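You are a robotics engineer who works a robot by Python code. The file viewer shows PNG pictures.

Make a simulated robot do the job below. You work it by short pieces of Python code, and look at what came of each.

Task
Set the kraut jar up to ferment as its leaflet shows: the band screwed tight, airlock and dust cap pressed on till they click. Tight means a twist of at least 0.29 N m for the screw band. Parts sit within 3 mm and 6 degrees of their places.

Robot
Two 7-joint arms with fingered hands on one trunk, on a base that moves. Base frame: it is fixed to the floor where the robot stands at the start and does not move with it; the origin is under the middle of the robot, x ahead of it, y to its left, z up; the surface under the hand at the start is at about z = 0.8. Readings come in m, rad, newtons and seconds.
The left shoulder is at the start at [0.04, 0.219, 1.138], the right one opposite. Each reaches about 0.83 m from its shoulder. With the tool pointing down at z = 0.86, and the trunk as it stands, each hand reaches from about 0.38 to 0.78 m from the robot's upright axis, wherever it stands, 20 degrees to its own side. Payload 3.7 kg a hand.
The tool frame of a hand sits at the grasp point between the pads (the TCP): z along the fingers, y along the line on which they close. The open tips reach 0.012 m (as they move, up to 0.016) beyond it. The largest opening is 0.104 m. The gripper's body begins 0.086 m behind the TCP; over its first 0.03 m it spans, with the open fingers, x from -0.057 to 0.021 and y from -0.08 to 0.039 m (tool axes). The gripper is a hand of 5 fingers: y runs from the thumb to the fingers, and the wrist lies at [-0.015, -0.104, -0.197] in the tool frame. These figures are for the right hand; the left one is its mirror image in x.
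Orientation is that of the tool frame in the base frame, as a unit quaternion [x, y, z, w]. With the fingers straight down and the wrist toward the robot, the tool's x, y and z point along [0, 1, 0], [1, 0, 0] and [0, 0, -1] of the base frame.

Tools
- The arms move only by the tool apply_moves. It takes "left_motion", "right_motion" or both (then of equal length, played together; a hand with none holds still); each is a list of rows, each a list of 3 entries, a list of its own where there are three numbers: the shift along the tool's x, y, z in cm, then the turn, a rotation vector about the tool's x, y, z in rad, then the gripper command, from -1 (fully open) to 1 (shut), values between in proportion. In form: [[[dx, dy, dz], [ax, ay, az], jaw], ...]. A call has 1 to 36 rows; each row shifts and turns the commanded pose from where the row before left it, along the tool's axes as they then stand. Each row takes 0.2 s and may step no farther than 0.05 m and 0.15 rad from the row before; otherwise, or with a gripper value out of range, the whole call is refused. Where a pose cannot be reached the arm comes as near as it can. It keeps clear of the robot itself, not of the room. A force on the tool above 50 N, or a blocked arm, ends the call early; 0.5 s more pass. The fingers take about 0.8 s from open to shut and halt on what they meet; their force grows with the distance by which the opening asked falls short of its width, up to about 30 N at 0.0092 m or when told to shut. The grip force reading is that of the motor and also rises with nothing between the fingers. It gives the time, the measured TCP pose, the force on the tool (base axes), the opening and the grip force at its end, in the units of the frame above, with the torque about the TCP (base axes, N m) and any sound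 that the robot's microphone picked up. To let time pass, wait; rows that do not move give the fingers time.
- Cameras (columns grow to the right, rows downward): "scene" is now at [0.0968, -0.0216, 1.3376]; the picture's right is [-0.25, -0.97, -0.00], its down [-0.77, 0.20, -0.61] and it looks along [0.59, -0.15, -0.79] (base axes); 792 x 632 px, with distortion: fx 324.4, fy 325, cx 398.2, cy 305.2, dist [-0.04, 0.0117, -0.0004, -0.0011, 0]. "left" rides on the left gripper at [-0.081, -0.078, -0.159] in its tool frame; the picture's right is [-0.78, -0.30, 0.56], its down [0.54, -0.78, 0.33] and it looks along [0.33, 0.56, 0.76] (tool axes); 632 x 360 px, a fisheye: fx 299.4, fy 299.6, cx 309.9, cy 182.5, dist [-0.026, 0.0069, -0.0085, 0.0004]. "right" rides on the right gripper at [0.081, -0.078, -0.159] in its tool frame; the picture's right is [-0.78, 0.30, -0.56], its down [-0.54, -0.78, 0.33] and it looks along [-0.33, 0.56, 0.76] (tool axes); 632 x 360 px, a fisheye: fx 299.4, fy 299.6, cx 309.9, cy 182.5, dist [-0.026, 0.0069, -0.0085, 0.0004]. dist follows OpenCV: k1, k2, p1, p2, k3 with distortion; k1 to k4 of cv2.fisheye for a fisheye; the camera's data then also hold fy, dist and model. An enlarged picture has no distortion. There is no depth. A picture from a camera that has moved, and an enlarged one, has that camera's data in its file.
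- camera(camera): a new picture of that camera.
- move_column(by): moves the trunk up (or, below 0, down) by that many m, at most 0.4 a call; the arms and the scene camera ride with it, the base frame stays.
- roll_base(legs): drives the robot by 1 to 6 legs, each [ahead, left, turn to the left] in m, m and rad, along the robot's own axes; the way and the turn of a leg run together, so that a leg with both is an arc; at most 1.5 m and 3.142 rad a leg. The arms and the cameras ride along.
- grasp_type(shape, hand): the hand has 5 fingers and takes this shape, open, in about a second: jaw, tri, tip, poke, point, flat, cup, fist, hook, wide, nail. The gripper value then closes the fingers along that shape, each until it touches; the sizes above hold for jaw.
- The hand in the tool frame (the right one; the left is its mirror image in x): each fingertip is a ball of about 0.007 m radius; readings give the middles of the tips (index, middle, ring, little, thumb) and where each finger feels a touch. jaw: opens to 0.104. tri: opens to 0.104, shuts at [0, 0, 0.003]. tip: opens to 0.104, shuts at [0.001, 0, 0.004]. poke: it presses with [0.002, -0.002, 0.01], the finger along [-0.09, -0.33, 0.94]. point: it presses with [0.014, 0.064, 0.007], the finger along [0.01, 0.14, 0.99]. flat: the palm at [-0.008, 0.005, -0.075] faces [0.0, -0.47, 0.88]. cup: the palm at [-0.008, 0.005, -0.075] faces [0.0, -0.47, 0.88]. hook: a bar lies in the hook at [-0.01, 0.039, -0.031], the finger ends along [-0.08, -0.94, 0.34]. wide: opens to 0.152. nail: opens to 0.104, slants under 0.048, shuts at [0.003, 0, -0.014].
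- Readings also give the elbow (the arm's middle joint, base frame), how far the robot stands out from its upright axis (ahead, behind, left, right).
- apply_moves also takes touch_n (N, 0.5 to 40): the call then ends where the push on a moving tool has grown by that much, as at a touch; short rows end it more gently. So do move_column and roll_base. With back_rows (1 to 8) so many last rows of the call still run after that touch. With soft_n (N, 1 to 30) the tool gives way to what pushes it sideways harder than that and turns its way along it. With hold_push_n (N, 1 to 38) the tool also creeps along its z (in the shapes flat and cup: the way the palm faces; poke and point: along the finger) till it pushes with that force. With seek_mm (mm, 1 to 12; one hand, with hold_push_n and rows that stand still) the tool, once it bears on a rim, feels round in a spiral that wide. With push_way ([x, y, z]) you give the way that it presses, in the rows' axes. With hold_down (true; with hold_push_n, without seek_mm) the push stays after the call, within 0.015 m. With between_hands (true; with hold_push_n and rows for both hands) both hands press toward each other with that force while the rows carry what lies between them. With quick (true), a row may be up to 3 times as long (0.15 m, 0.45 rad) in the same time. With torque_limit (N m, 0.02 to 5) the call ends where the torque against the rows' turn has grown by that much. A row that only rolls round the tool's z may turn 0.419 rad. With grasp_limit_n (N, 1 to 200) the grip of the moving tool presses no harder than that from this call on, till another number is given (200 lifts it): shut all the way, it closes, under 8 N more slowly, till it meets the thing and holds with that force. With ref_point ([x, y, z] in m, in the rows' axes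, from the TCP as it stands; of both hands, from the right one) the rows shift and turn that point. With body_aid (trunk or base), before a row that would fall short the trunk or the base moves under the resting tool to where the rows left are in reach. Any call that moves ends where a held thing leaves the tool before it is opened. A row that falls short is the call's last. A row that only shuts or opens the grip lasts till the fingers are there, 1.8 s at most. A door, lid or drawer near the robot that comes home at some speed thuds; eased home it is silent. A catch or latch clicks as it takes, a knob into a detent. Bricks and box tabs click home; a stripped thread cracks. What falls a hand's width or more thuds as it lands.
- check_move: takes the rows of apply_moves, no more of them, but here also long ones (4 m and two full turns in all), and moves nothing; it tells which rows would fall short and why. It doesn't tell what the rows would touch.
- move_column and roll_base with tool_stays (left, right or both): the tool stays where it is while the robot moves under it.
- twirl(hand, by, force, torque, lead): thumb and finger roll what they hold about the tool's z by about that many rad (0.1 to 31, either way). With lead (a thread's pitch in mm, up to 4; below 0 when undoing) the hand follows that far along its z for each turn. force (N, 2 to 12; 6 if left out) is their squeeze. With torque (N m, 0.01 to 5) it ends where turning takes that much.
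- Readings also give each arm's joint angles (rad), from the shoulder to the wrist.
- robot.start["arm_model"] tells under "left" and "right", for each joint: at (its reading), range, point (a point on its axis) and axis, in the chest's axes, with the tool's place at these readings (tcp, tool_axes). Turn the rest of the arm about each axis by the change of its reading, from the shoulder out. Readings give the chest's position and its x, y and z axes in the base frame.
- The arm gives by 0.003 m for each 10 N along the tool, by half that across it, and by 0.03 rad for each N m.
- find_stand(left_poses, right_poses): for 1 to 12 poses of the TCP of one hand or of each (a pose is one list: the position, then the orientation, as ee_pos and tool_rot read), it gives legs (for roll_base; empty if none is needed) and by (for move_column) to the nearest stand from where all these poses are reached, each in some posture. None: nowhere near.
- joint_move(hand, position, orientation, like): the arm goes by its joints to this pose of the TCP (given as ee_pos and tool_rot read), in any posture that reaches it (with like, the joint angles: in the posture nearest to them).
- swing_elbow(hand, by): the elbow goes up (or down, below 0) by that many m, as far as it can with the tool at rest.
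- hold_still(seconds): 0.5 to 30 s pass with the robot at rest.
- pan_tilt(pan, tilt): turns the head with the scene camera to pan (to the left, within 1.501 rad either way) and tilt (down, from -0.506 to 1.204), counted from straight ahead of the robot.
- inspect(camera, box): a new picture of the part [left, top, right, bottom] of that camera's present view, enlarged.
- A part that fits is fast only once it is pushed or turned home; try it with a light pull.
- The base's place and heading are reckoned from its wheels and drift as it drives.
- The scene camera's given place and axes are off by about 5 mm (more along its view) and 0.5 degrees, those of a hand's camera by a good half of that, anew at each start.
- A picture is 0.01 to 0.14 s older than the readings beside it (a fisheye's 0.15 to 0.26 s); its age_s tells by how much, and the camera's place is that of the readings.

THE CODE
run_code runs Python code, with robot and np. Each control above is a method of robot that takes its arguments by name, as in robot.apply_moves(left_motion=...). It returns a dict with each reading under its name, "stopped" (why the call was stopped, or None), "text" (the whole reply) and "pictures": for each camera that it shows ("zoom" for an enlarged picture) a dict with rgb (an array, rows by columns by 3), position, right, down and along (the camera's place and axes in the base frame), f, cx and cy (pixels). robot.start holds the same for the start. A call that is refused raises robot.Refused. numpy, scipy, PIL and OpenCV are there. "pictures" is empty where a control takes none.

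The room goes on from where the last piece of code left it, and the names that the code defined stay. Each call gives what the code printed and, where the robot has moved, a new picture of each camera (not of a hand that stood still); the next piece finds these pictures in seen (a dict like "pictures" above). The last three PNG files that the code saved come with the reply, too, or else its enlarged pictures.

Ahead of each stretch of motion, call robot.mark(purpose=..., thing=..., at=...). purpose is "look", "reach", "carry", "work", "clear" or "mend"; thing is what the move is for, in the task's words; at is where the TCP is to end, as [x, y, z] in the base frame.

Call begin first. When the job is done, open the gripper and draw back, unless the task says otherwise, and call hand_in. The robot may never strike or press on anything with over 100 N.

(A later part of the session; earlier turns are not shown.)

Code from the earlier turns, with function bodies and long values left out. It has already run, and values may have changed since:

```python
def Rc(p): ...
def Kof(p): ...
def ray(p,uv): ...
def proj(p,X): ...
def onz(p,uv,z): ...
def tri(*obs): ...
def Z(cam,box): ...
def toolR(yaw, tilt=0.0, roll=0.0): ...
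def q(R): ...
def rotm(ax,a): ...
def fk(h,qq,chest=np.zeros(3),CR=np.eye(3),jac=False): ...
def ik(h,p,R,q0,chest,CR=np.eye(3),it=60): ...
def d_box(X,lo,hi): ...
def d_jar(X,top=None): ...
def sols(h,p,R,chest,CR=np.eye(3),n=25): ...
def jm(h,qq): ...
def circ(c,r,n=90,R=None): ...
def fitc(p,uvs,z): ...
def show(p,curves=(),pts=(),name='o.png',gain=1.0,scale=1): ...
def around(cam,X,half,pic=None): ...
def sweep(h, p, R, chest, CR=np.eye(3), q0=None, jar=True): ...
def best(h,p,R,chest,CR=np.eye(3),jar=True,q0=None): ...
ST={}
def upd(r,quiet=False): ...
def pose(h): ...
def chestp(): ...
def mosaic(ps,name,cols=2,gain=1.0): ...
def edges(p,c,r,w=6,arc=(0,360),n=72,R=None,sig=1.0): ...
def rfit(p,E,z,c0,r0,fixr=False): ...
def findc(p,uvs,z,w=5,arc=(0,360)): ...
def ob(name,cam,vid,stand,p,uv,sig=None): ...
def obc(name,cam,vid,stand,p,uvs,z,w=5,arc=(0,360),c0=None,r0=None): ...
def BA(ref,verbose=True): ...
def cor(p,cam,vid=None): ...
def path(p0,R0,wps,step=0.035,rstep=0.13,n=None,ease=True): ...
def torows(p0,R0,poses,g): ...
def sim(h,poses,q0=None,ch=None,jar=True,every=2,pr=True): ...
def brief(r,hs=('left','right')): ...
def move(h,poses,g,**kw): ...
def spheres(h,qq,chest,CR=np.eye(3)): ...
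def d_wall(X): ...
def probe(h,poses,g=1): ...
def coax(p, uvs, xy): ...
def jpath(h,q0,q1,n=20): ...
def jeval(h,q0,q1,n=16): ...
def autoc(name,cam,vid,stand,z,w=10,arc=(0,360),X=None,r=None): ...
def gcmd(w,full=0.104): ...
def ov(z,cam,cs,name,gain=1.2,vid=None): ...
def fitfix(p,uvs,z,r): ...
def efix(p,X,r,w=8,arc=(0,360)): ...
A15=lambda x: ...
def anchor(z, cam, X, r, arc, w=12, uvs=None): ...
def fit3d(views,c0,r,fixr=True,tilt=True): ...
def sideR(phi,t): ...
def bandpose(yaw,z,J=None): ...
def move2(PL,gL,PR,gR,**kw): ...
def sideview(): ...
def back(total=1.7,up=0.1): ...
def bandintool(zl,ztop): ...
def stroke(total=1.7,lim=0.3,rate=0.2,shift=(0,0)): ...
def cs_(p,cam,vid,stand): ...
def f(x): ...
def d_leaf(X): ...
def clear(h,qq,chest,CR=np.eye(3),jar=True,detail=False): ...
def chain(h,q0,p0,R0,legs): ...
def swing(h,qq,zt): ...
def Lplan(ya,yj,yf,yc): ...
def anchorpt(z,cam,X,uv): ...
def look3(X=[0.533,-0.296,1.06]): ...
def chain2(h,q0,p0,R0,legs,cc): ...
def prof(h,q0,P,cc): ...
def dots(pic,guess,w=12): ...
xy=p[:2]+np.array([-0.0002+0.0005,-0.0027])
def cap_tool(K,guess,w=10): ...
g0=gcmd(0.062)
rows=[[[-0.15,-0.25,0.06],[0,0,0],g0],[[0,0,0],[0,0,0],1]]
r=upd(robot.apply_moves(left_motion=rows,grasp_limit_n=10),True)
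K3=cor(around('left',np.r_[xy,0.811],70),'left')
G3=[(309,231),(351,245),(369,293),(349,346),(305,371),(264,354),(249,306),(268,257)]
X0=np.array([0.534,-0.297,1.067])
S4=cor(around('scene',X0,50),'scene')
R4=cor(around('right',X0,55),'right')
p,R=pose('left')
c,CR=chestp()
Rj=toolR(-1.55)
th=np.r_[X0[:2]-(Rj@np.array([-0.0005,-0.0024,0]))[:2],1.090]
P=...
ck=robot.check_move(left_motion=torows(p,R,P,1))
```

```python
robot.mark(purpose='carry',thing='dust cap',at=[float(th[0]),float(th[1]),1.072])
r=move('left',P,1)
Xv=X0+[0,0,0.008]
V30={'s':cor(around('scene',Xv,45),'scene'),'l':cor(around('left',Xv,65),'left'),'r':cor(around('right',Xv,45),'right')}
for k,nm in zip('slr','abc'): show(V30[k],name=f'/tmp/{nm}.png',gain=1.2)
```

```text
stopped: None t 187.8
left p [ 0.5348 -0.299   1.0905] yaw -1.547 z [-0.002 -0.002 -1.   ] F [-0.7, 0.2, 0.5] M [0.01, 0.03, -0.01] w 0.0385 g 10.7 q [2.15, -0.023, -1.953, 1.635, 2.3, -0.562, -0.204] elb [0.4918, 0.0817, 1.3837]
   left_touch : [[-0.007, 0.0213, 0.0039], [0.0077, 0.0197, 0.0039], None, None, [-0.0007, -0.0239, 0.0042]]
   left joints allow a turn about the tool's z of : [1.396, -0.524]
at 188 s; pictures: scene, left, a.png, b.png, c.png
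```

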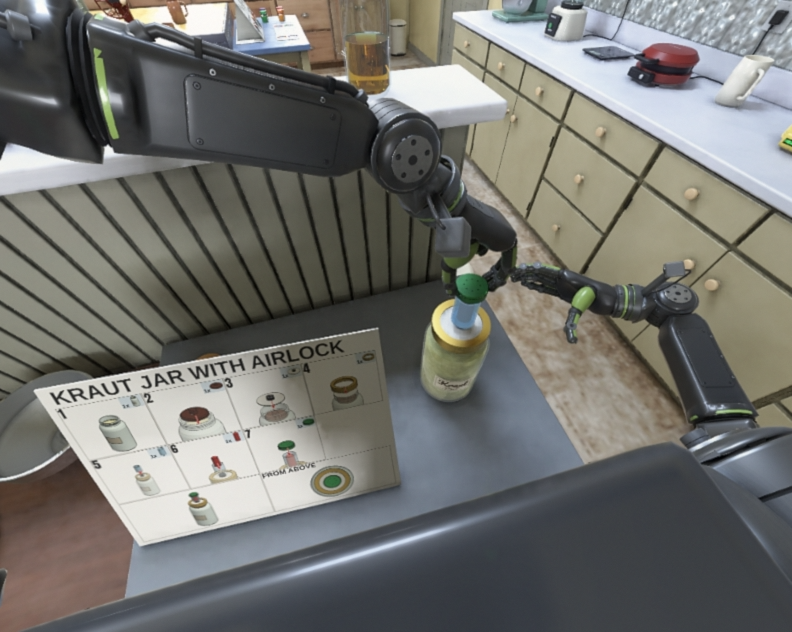

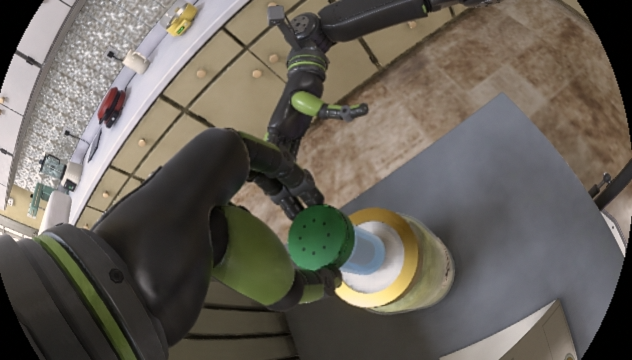

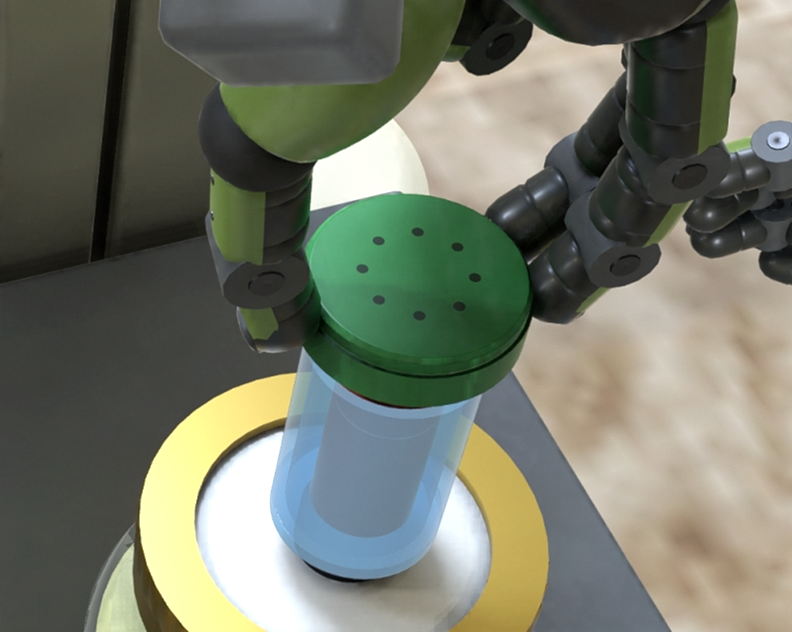

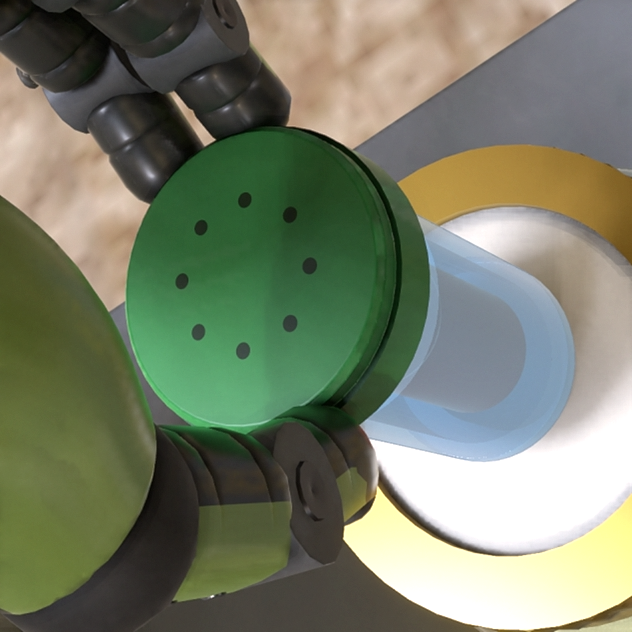

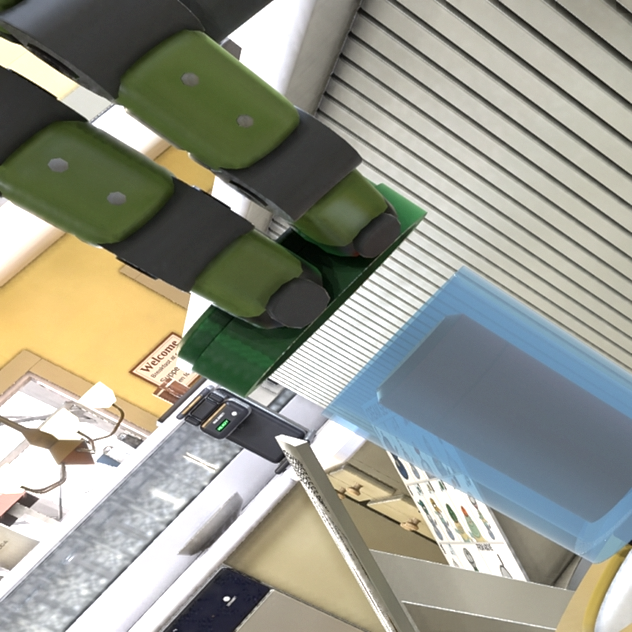

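```python
s,l,r_=V30['s'],V30['l'],V30['r']
Gl=[(245,200),(290,215),(309,265),(290,323),(243,351),(198,332),(182,281),(201,227)]
ct,ctt=cap_tool(l,Gl)
ds=dots(s,[(417,232),(457,247),(475,277),(459,306),(419,315),(379,300),(362,268),(378,240)],9);dl=dots(l,Gl,10)
# right view: mid directions of the two edge pairs
def middir(p_,a,b):
    o,d1=ray(p_,a);_,d2=ray(p_,b);d=(d1+d2)/np.linalg.norm(d1+d2);return o,d,np.arccos(d1@d2)/2
o,dc,hc=middir(r_,(249,397),(426,213));_,da,ha=middir(r_,(325,416),(464,267))
ta=0.019/np.sin(ha);A_r=o+da*ta;print('airlock by size',A_r.round(4))
for yy in (-0.297,):
    A_r=o+da*(yy-o[1])/da[1];C_r=o+dc*(yy-o[1])/dc[1];print('R: airlock',A_r.round(4),'r',(np.linalg.norm(A_r-o)*np.sin(ha)).round(4),'cap bottom',C_r.round(4),'r',(np.linalg.norm(C_r-o)*np.sin(hc)).round(4))
for nm,p_,a,b in (('cap',r_,(249,397),(426,213)),('air',r_,(325,416),(464,267))):
    pts=[]
    for uv in (a,b):
        o_,d_=ray(p_,uv);n=(A_r-o_);n[2]=0;n/=np.linalg.norm(n);pts.append(o_+d_*((A_r-o_)@n)/(d_@n))
    print(nm,np.round(pts,4).tolist())
for z in (1.088,1.089,1.090,1.091):
    Ps=np.array([onz(s,u,z) for u in ds]);Pl=np.array([onz(l,u,z) for u in dl])
    print(z,'scene',Ps.mean(0).round(4),np.linalg.norm(Ps-Ps.mean(0),axis=1).mean().round(5),'left',Pl.mean(0).round(4),np.linalg.norm(Pl-Pl.mean(0),axis=1).mean().round(5))
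print('airlock scene S4',efix(S4,X0,0.019,w=6))
print('lid hole/band centre: left',efix(l,[0.534,-0.297,0.993],0.0325,w=25,arc=(0,360)))
zb=1.0165
show(s,[circ(X0,0.019),circ([*X0[:2],zb],0.019)],name='/tmp/a.png');show(l,[circ(X0,0.019),circ([*X0[:2],zb],0.019)],name='/tmp/b.png')
```

```text
level [-0.0022 -0.0038 -0.0003] 7e-05 tilt [-0.0018 -0.0034  0.0005  0.0035  0.0165] 1e-05
airlock by size [ 0.5338 -0.2931  1.0666]
R: airlock [ 0.5333 -0.297   1.0667] r 0.0188 cap bottom [ 0.534  -0.297   1.0782] r 0.0229
cap [[0.5112, -0.2945, 1.0778], [0.5568, -0.2996, 1.0786]]
air [[0.5147, -0.2949, 1.0664], [0.552, -0.2991, 1.0669]]
1.088 scene [ 0.5354 -0.2973  1.088 ] 0.01113 left [ 0.5339 -0.2966  1.088 ] 0.01119
1.089 scene [ 0.5346 -0.2968  1.089 ] 0.0111 left [ 0.5334 -0.2961  1.089 ] 0.01113
1.09 scene [ 0.5338 -0.2963  1.09  ] 0.01106 left [ 0.5329 -0.2957  1.09  ] 0.01106
1.091 scene [ 0.533  -0.2958  1.091 ] 0.01103 left [ 0.5324 -0.2952  1.091 ] 0.01099
airlock scene S4 (array([ 0.534 , -0.2965]), 0.96)
lid hole/band centre: left (array([ 0.5328, -0.297 ]), 1.0)
at 188 s; pictures: a.png, b.png
```

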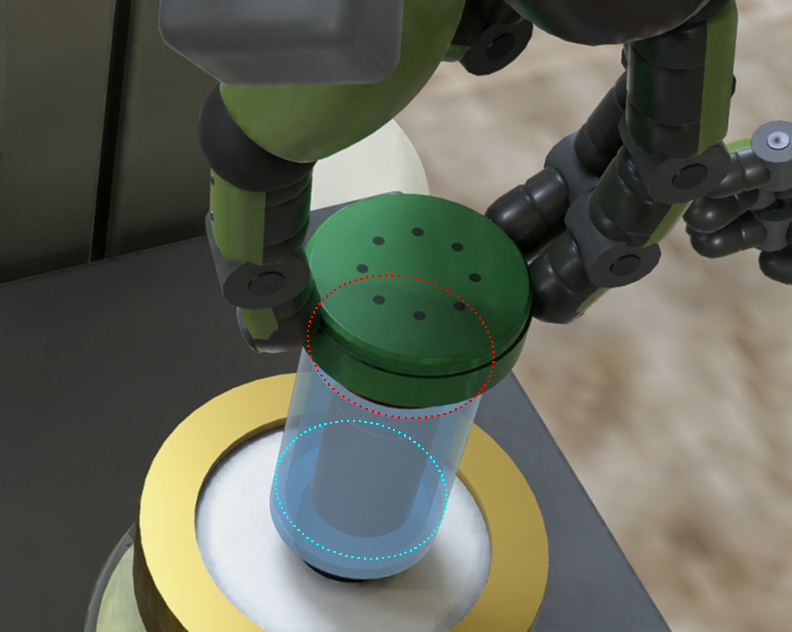

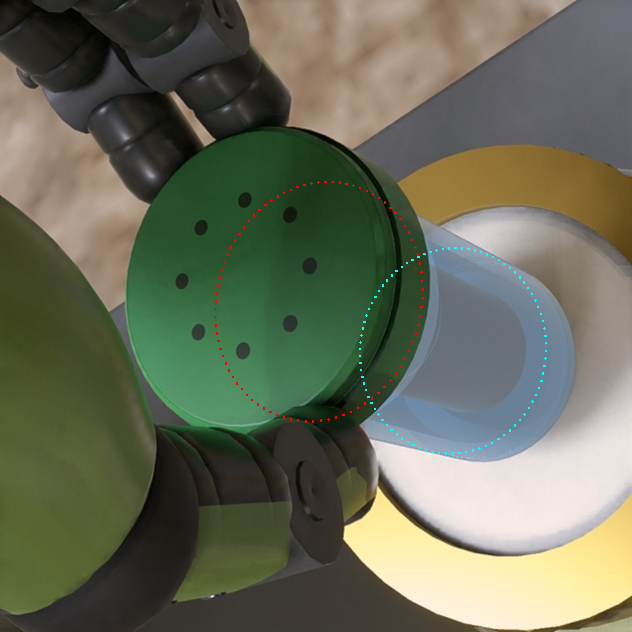

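```python
p,R=pose('left');print(p)
d=np.array([-0.0006,0.0003,0])
dz=[0.003,0.007,0.010,0.012,0.014,0.016,0.018,0.020,0.022,0.024]
P=[(p+d-[0,0,z],R) for z in dz]
r=move('left',P,1,touch_n=3,grasp_limit_n=15);print(r['text'][:300])
V31={'s':cor(around('scene',Xv,45),'scene'),'l':cor(around('left',Xv,65),'left'),'r':cor(around('right',Xv,45),'right')}
for k,nm in zip('slr','abc'): show(V31[k],name=f'/tmp/{nm}.png',gain=1.2)
```

```text
[ 0.5348 -0.299   1.0905]
stopped: stopped in row 8 (left hand): the force on the tool changed by as much as was asked; the commanded pose now lies on the row's line, as far along as the tool got t 190.0
left p [ 0.5343 -0.2974  1.0743] yaw -1.547 z [-0.002 -0.002 -1.   ] F [-0.7, -0.1, 1.8] M [-0.02, -0.02, 0.02] w 0.0361 g 15.0 q [2.093, -0.021, -1.943, 1.646, 2.199, -0.555, -0.147] elb [0.4968, 0.0849, 1.3705]
   left_touch : [[-0.0066, 0.0212, 0.0043], [0.0079, 0.021, 0.0042], None, None, [0.0016, -0.0241, 0.0038]]
   left joints allow a turn about the tool's z of : [1.396, -0.349]
   stopped in row 8 (left hand) : the force on the tool changed by as much as was asked; the commanded pose now lies on the row's line, as far along as the tool got
time: 190.0
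left_ee_pos: [0.5343, -0.2974, 1.0743]
left_tool_rot: [1.0, 0.012, -0.001, 0.001]
left_force: [-0.7, -0.1, 1.8]
left_moment: [-0.02, -0.02, 0.02]
left_gripper_width: 0.0361
left_grip_force: 15.0
left_shape: tri
left_fingertips: [[-0.0085, 0.0255, 0.0036], [0.0094, 0.025, 0.0041], [0.0245
at 190 s; pictures: scene, left, a.png, b.png, c.png
```

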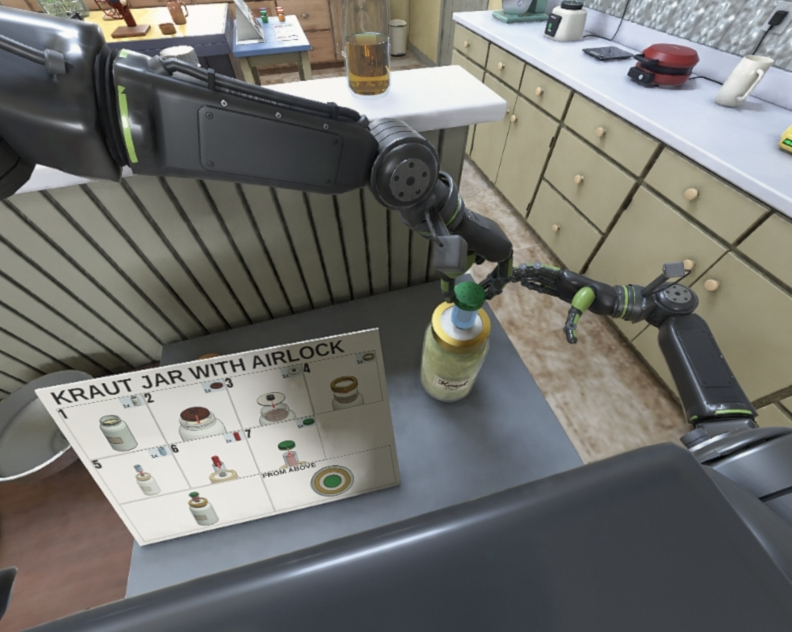

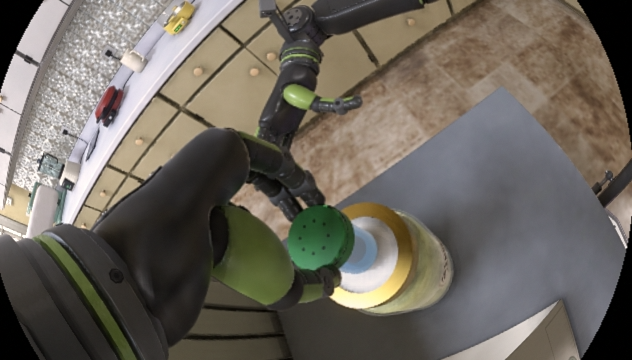

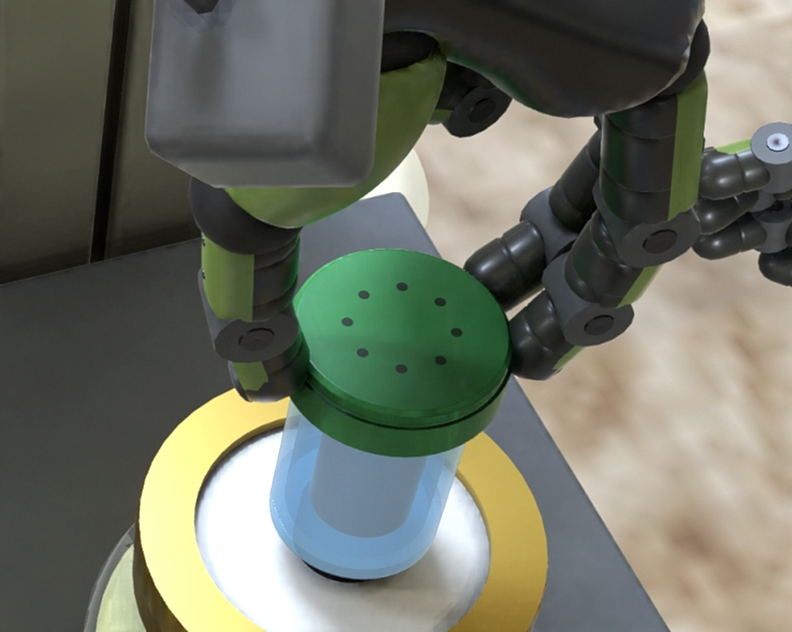

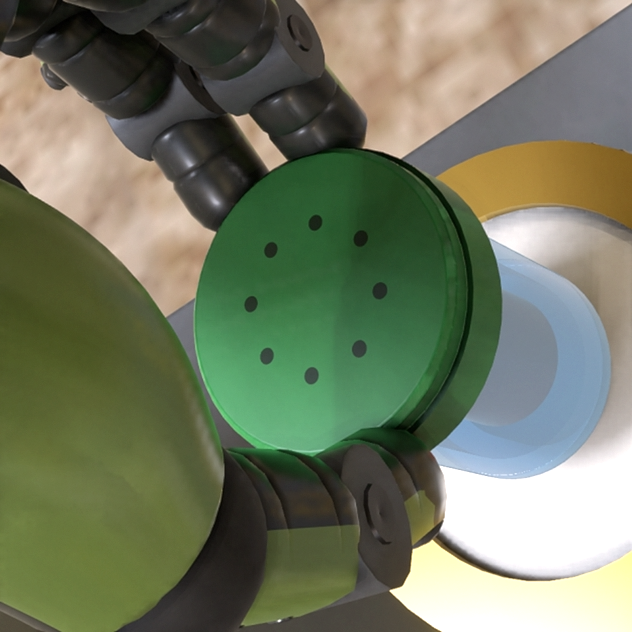

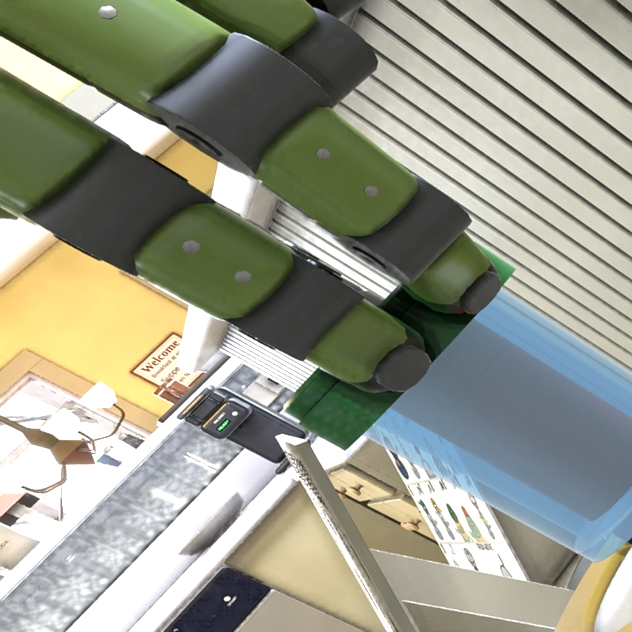

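```python
robot.mark(purpose='work',thing='dust cap',at=[0.5343,-0.298,1.069])
rows=[[[0,0,0],[0,0,0],1]]*6
r=upd(robot.apply_moves(left_motion=rows,hold_push_n=14),True);brief(r,('left',))
print([ln for ln in r['text'].split('\n') if not ln.startswith(('right','chest','stands'))])
V32={'s':cor(around('scene',Xv,45),'scene'),'l':cor(around('left',Xv,65),'left'),'r':cor(around('right',Xv,45),'right')}
for k,nm in zip('slr','abc'): show(V32[k],name=f'/tmp/{nm}.png',gain=1.2)
```

```text
stopped: None t 191.4
left p [ 0.5343 -0.2992  1.0716] yaw -1.545 z [ 0.    -0.006 -1.   ] F [-2.3, 1.9, 12.9] M [0.1, 0.05, -0.01] w 0.0367 g 15.3 q [2.086, -0.024, -1.95, 1.646, 2.189, -0.543, -0.14] elb [0.4979, 0.0861, 1.3626]
   left_mean force : [-1.95, 1.42, 9.68]
   left_touch : [[-0.0069, 0.02, 0.0043], [0.0076, 0.0203, 0.004], None, None, [0.0009, -0.0255, 0.0039]]
   right_mean force : [0.33, -0.2, 0.26]
   left joints allow a turn about the tool's z of : [1.396, -0.349]
   heard : snap
['time: 191.4', 'left_ee_pos: [0.5343, -0.2992, 1.0716]', 'left_tool_rot: [1.0, 0.013, 0.0, 0.003]', 'left_force: [-2.3, 1.9, 12.9]', 'left_mean force: [-1.95, 1.42, 9.68]', 'left_moment: [0.1, 0.05, -0.01]', 'left_gripper_width: 0.0367', 'left_grip_force: 15.3', 'left_shape: tri', 'left_fingertips: [[-0.0085, 0.0236, 0.004], [0.0094, 0.0243, 0.0042], [0.0245, -0.0042, -0.0647], [0.0371, -0.0062, -0.0706], [-0.0001, -0.029, 0.0028]]', 'left_touch: [[-0.0069, 0.02, 0.0043], [0.0076, 0.0203, 0.004], -, -, [0.0009, -0.0255, 0.0039]]', 'left_joint angles: [2.086, -0.024, -1.95, 1.646, 2.189, -0.543, -0.14]', 'left_elbow: [0.4979, 0.0861, 1.3626]', "left joints allow a turn about the tool's z of: [1.396, -0.349]", 'trunk travel left (down, up): [-0.454, 0.017]', 'robot x, y, heading: [0.1852, -0.113,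 0.004]', 'head pan, tilt: [-0.248, 0.913]', 'heard: snap']
at 191 s; pictures: scene, left, a.png, b.png, c.png
```

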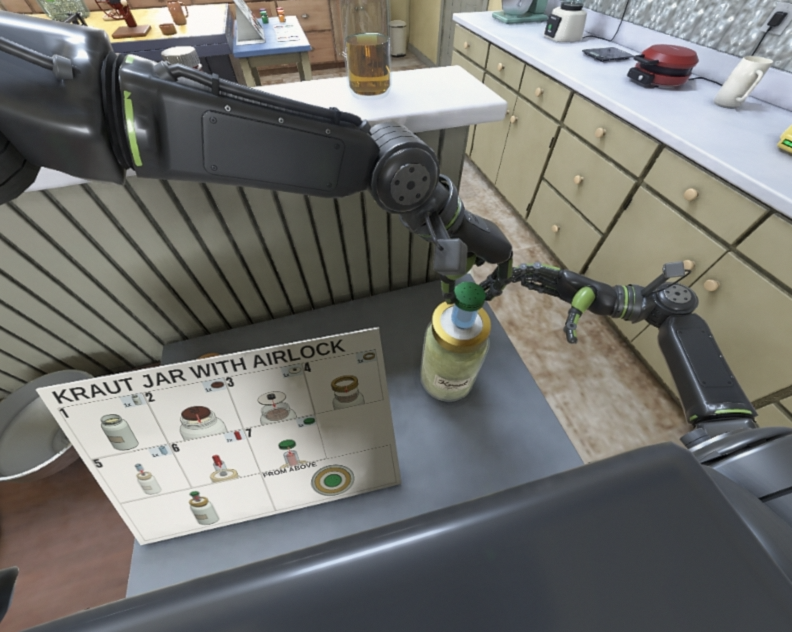

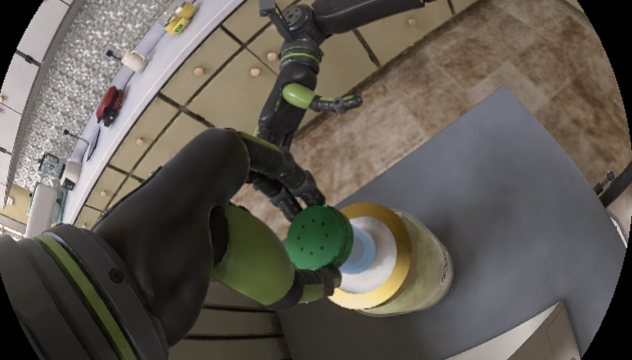

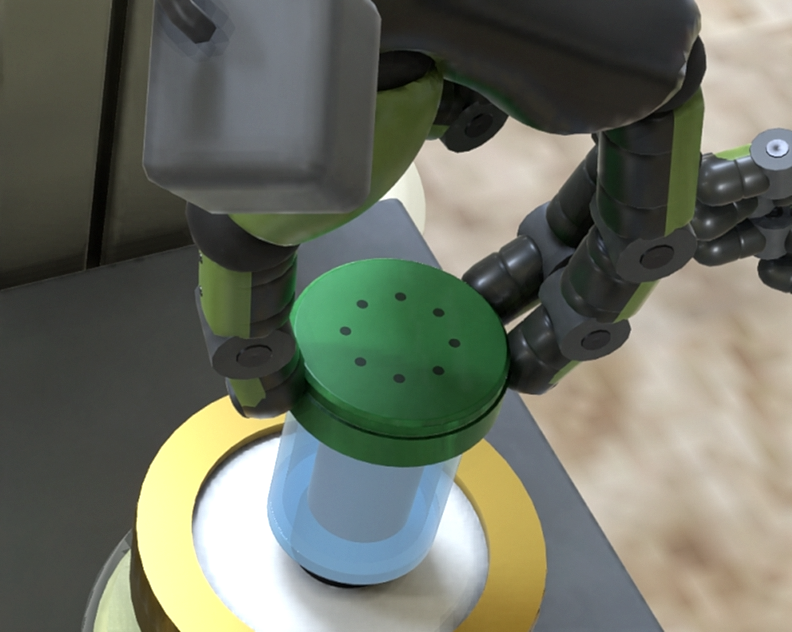

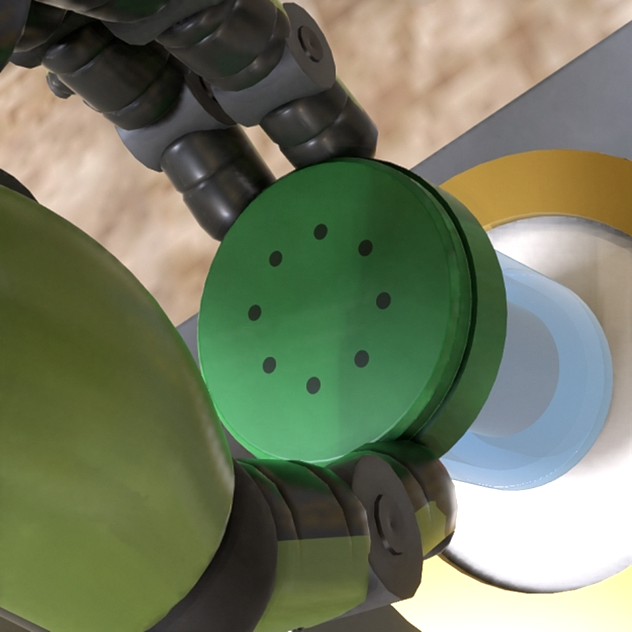

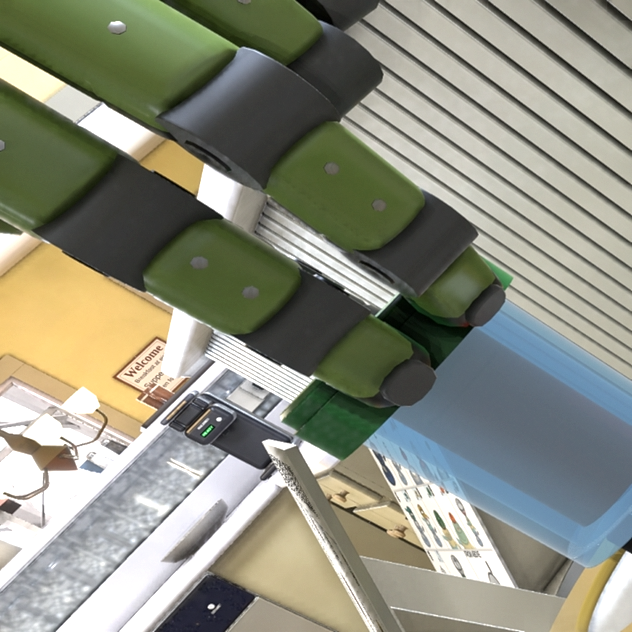

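```python
r=upd(robot.apply_moves(left_motion=[[[0,0,-0.18],[0,0,0],1],[[0,0,-0.17],[0,0,0],1]]),True);brief(r,('left',))
F0=ST['left_force'][2]
if F0>-1.5:
    r=upd(robot.apply_moves(left_motion=[[[0,0,-0.04],[0,0,0],1]]*10,touch_n=float(max(0.8,F0+2.0))),True);brief(r,('left',))
V33={'s':cor(around('scene',Xv,45),'scene'),'r':cor(around('right',Xv,45),'right')}
for k,nm in zip('sr','ac'): show(V33[k],name=f'/tmp/{nm}.png',gain=1.2)
```

```text
stopped: None t 192.2
left p [ 0.5343 -0.2996  1.0718] yaw -1.547 z [ 0.002 -0.002 -1.   ] F [-1.1, 1.3, 8.6] M [0.11, 0.01, 0.03] w 0.037 g 15.3 q [2.059, -0.016, -1.916, 1.644, 2.133, -0.576, -0.106] elb [0.5029, 0.084, 1.362]
   left_touch : [[-0.007, 0.0188, 0.0043], [0.0082, 0.0202, 0.0032], None, None, [0.0015, -0.0247, 0.0039]]
   left joints allow a turn about the tool's z of : [1.396, -0.524]
stopped: None t 194.4
left p [ 0.5343 -0.2982  1.0723] yaw -1.549 z [-0.004 -0.002 -1.   ] F [-1.7, -0.5, 3.3] M [0.03, -0.02, -0.04] w 0.0369 g 14.9 q [2.058, -0.012, -1.913, 1.646, 2.133, -0.581, -0.108] elb [0.504, 0.0877, 1.3593]
   left_touch : [[-0.0072, 0.0203, 0.0034], [0.0078, 0.0199, 0.0037], None, None, [0.0002, -0.0249, 0.0029]]
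   left joints allow a turn about the tool's z of : [1.396, -0.524]
at 194 s; pictures: scene, a.png, c.png
```

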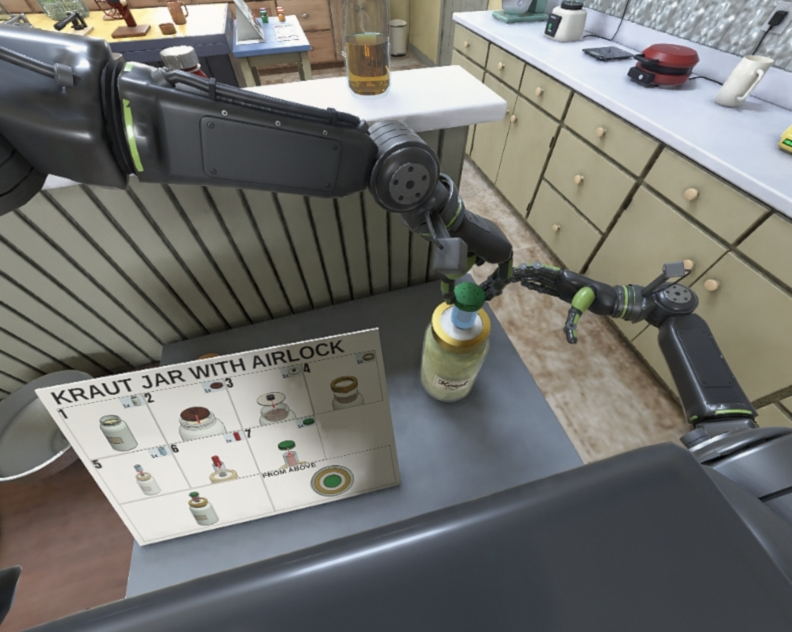

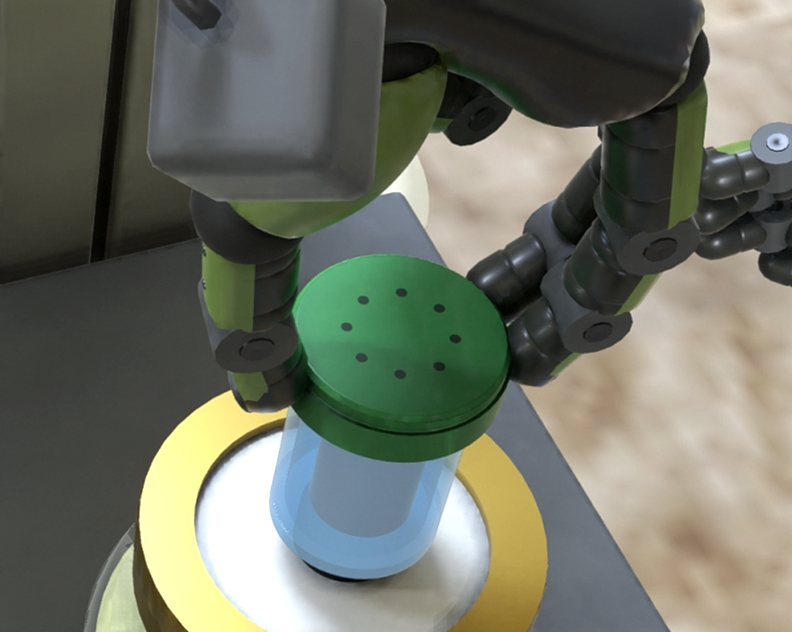

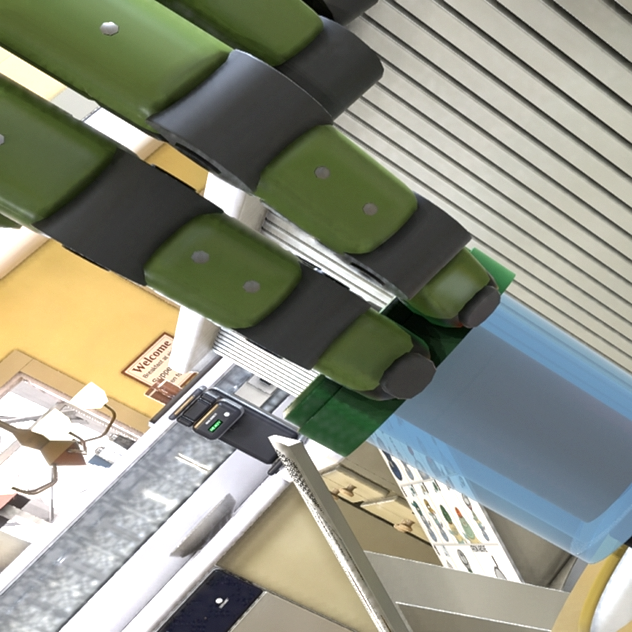

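```python
r=upd(robot.apply_moves(left_motion=[[[0,0,-0.09],[0,0,0],1]]*5+[[[0,0,0],[0,0,0],1]]*2,touch_n=6),True);brief(r,('left',))
V34={'s':cor(around('scene',Xv,45),'scene'),'r':cor(around('right',Xv,45),'right')}
for k,nm in zip('sr','ac'): show(V34[k],name=f'/tmp/{nm}.png',gain=1.2)
```

```text
stopped: stopped in row 7 (left hand): the force on the tool changed by as much as was asked; the commanded pose now lies on the row's line, as far along as the tool got t 196.3
left p [ 0.5354 -0.2967  1.0746] yaw -1.547 z [-0.004  0.004 -1.   ] F [-0.1, -0.3, 1.5] M [-0.01, 0.03, 0.0] w 0.0364 g 14.7 q [2.059, -0.01, -1.906, 1.644, 2.135, -0.593, -0.108] elb [0.5033, 0.0898, 1.36]
   left_mean force : [-1.08, -0.72, -4.35]
   left_touch : [[-0.0071, 0.0201, 0.0048], [0.008, 0.02, 0.0044], None, None, [-0.0004, -0.0238, 0.0034]]
   right_mean force : [0.23, 0.76, 0.18]
   left joints allow a turn about the tool's z of : [1.396, -0.524]
   heard : pop
   stopped in row 7 (left hand) : the force on the tool changed by as much as was asked; the commanded pose now lies on the row's line, as far along as the tool got
at 196 s; pictures: scene, a.png, c.png
```

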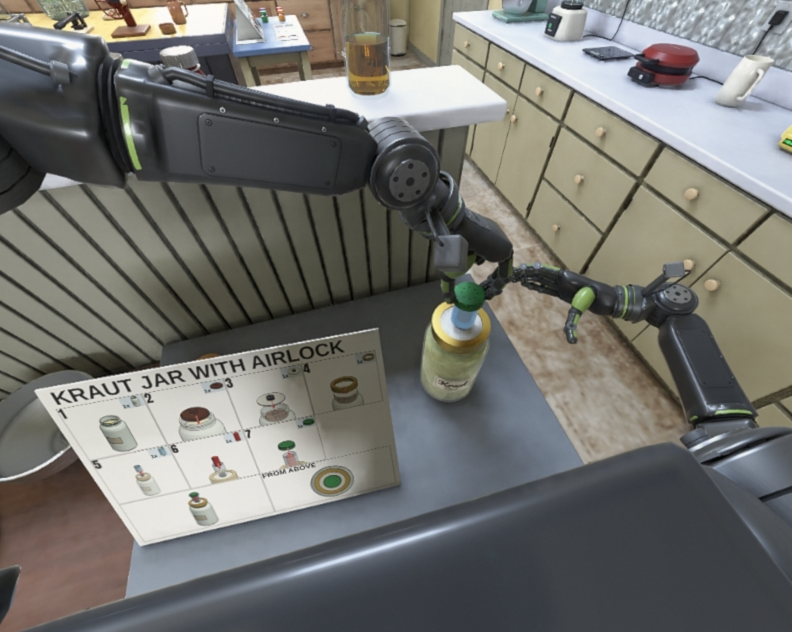

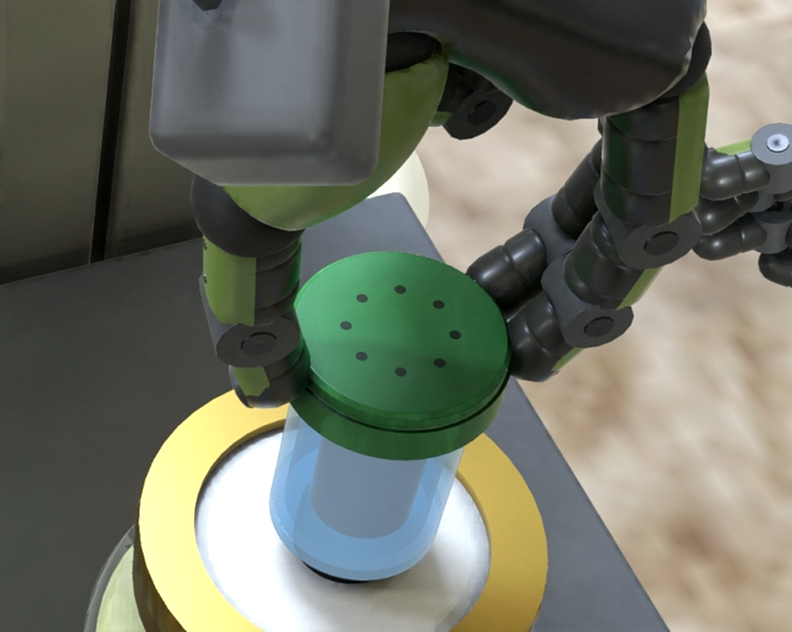

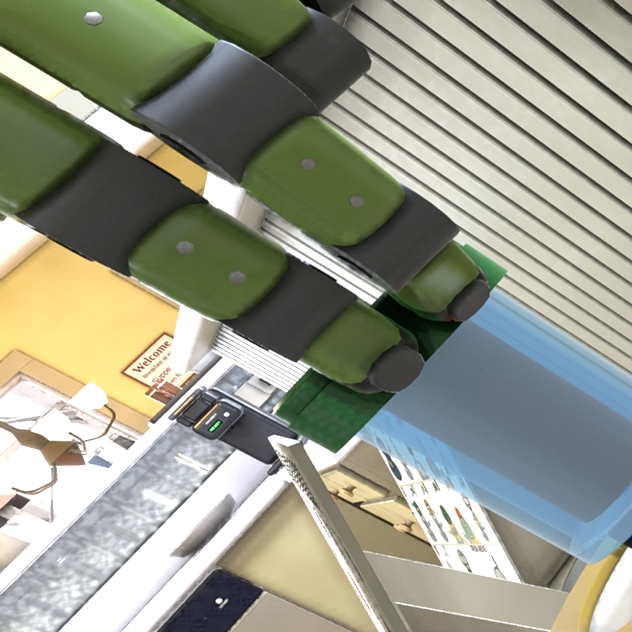

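```python
p,R=pose('left')
robot.mark(purpose='mend',thing='dust cap',at=[float(p[0]),float(p[1]),float(p[2]+0.011)])
r=upd(robot.apply_moves(left_motion=[[[0,0,-0.3],[0,0,0],1],[[0,0,-0.5],[0,0,0],1],[[0,0,-0.3],[0,0,0],1]]),True);brief(r,('left',))
V35={'s':cor(around('scene',Xv,45),'scene'),'l':cor(around('left',Xv,65),'left'),'r':cor(around('right',Xv,45),'right')}
for k,nm in zip('slr','abc'): show(V35[k],name=f'/tmp/{nm}.png',gain=1.2)
```

```text
stopped: None t 197.2
left p [ 0.5351 -0.2978  1.0849] yaw -1.547 z [-0.004  0.004 -1.   ] F [-1.0, 0.5, -0.4] M [0.02, 0.0, -0.05] w 0.0362 g 15.3 q [2.066, -0.005, -1.883, 1.634, 2.145, -0.621, -0.112] elb [0.5022, 0.0887, 1.3639]
   left_touch : [[-0.0068, 0.0197, 0.0034], [0.0081, 0.0206, 0.0035], None, None, [0.0, -0.0237, 0.0046]]
   left joints allow a turn about the tool's z of : [1.396, -0.524]
at 197 s; pictures: scene, left, a.png, b.png, c.png
```

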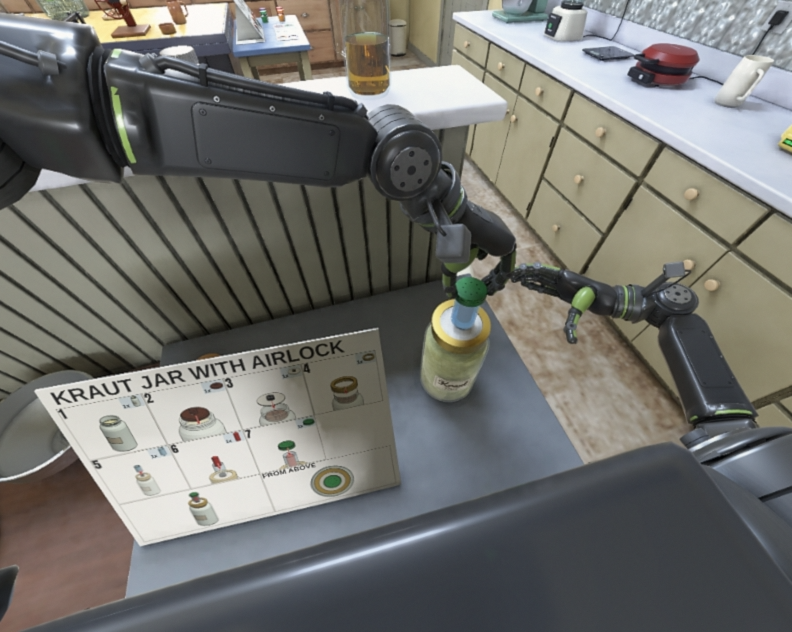

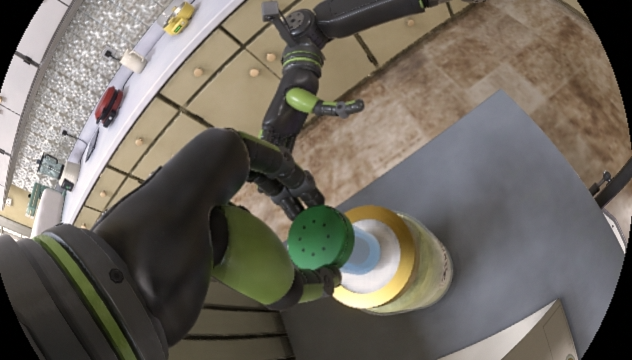

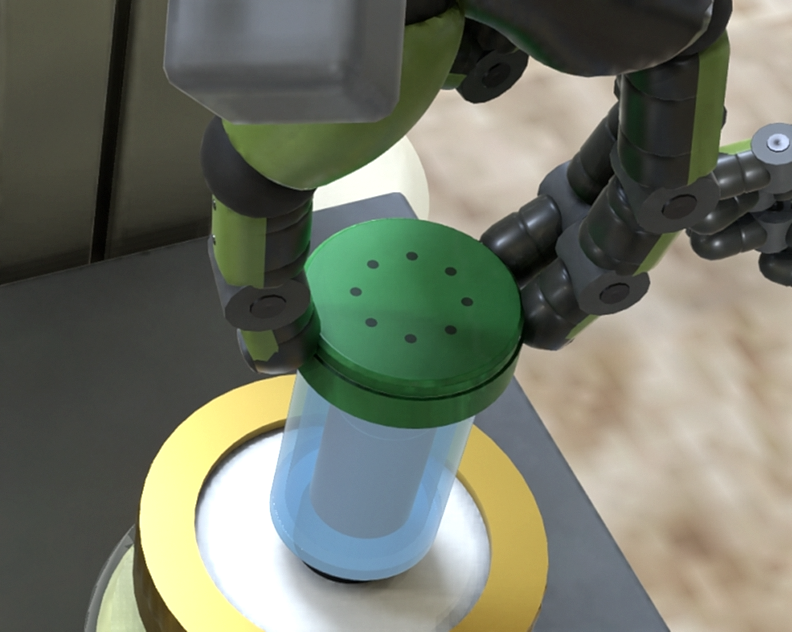

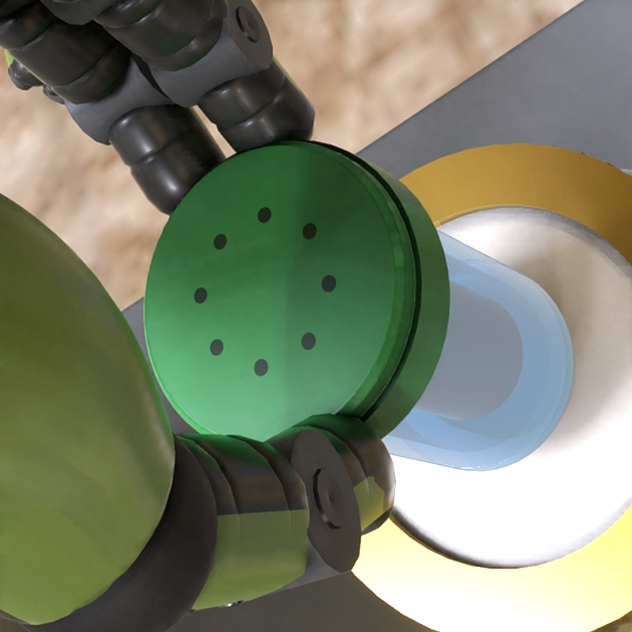

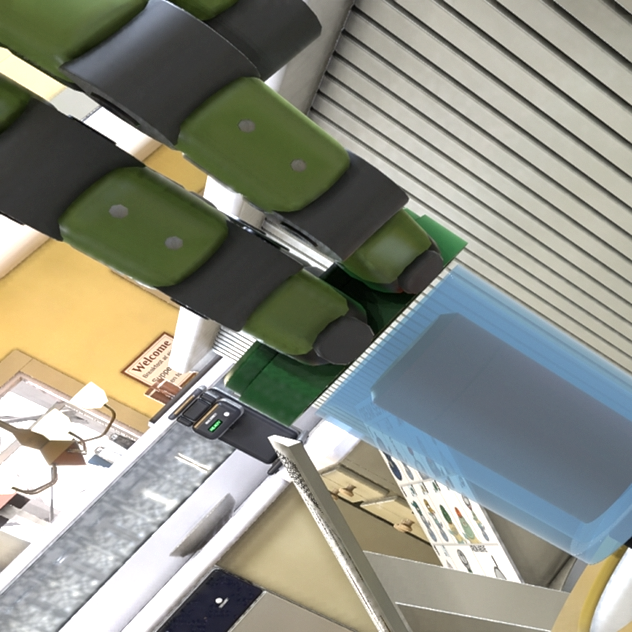

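```python
robot.mark(purpose='work',thing='dust cap',at=[0.5345,-0.298,1.072])
rows=[[[0,0,z],[0,0,0],1] for z in (0.3,0.3,0.2,0.15,0.15,0.15,0.15)]
r=upd(robot.apply_moves(left_motion=rows,touch_n=3),True);brief(r,('left',))
r=upd(robot.apply_moves(left_motion=[[[0,0,0],[0,0,0],1]]*7,hold_push_n=14),True);brief(r,('left',))
V36={'s':cor(around('scene',Xv,45),'scene'),'r':cor(around('right',Xv,45),'right')}
for k,nm in zip('sr','ac'): show(V36[k],name=f'/tmp/{nm}.png',gain=1.2)
```

```text
stopped: stopped in row 7 (left hand): the force on the tool changed by as much as was asked; the commanded pose now lies on the row's line, as far along as the tool got t 199.1
left p [ 0.5335 -0.2975  1.0744] yaw -1.547 z [-0.004  0.006 -1.   ] F [-0.7, -0.2, 1.9] M [0.02, 0.0, 0.01] w 0.0363 g 14.5 q [2.053, -0.009, -1.899, 1.641, 2.124, -0.602, -0.103] elb [0.5035, 0.0877, 1.3576]
   left_touch : [[-0.0062, 0.0196, 0.0038], [0.0072, 0.0202, 0.0047], None, None, [0.0003, -0.0242, 0.0042]]
   left joints allow a turn about the tool's z of : [1.396, -0.524]
   stopped in row 7 (left hand) : the force on the tool changed by as much as was asked; the commanded pose now lies on the row's line, as far along as the tool got
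stopped: None t 200.7
left p [ 0.5333 -0.2981  1.0706] yaw -1.547 z [-0.002 -0.    -1.   ] F [-1.9, 2.4, 13.0] M [0.14, 0.0, 0.0] w 0.0367 g 14.8 q [2.044, -0.014, -1.904, 1.639, 2.112, -0.592, -0.096] elb [0.5073, 0.0849, 1.356]
   left_mean force : [-1.5, 1.15, 10.2]
   left_touch : [[-0.0075, 0.0204, 0.004], [0.008, 0.0199, 0.0031], None, None, [-0.0005, -0.0239, 0.0032]]
   right_mean force : [0.11, -0.14, 0.07]
   left joints allow a turn about the tool's z of : [1.396, -0.524]
   heard : snap
at 201 s; pictures: scene, left, a.png, c.png
```

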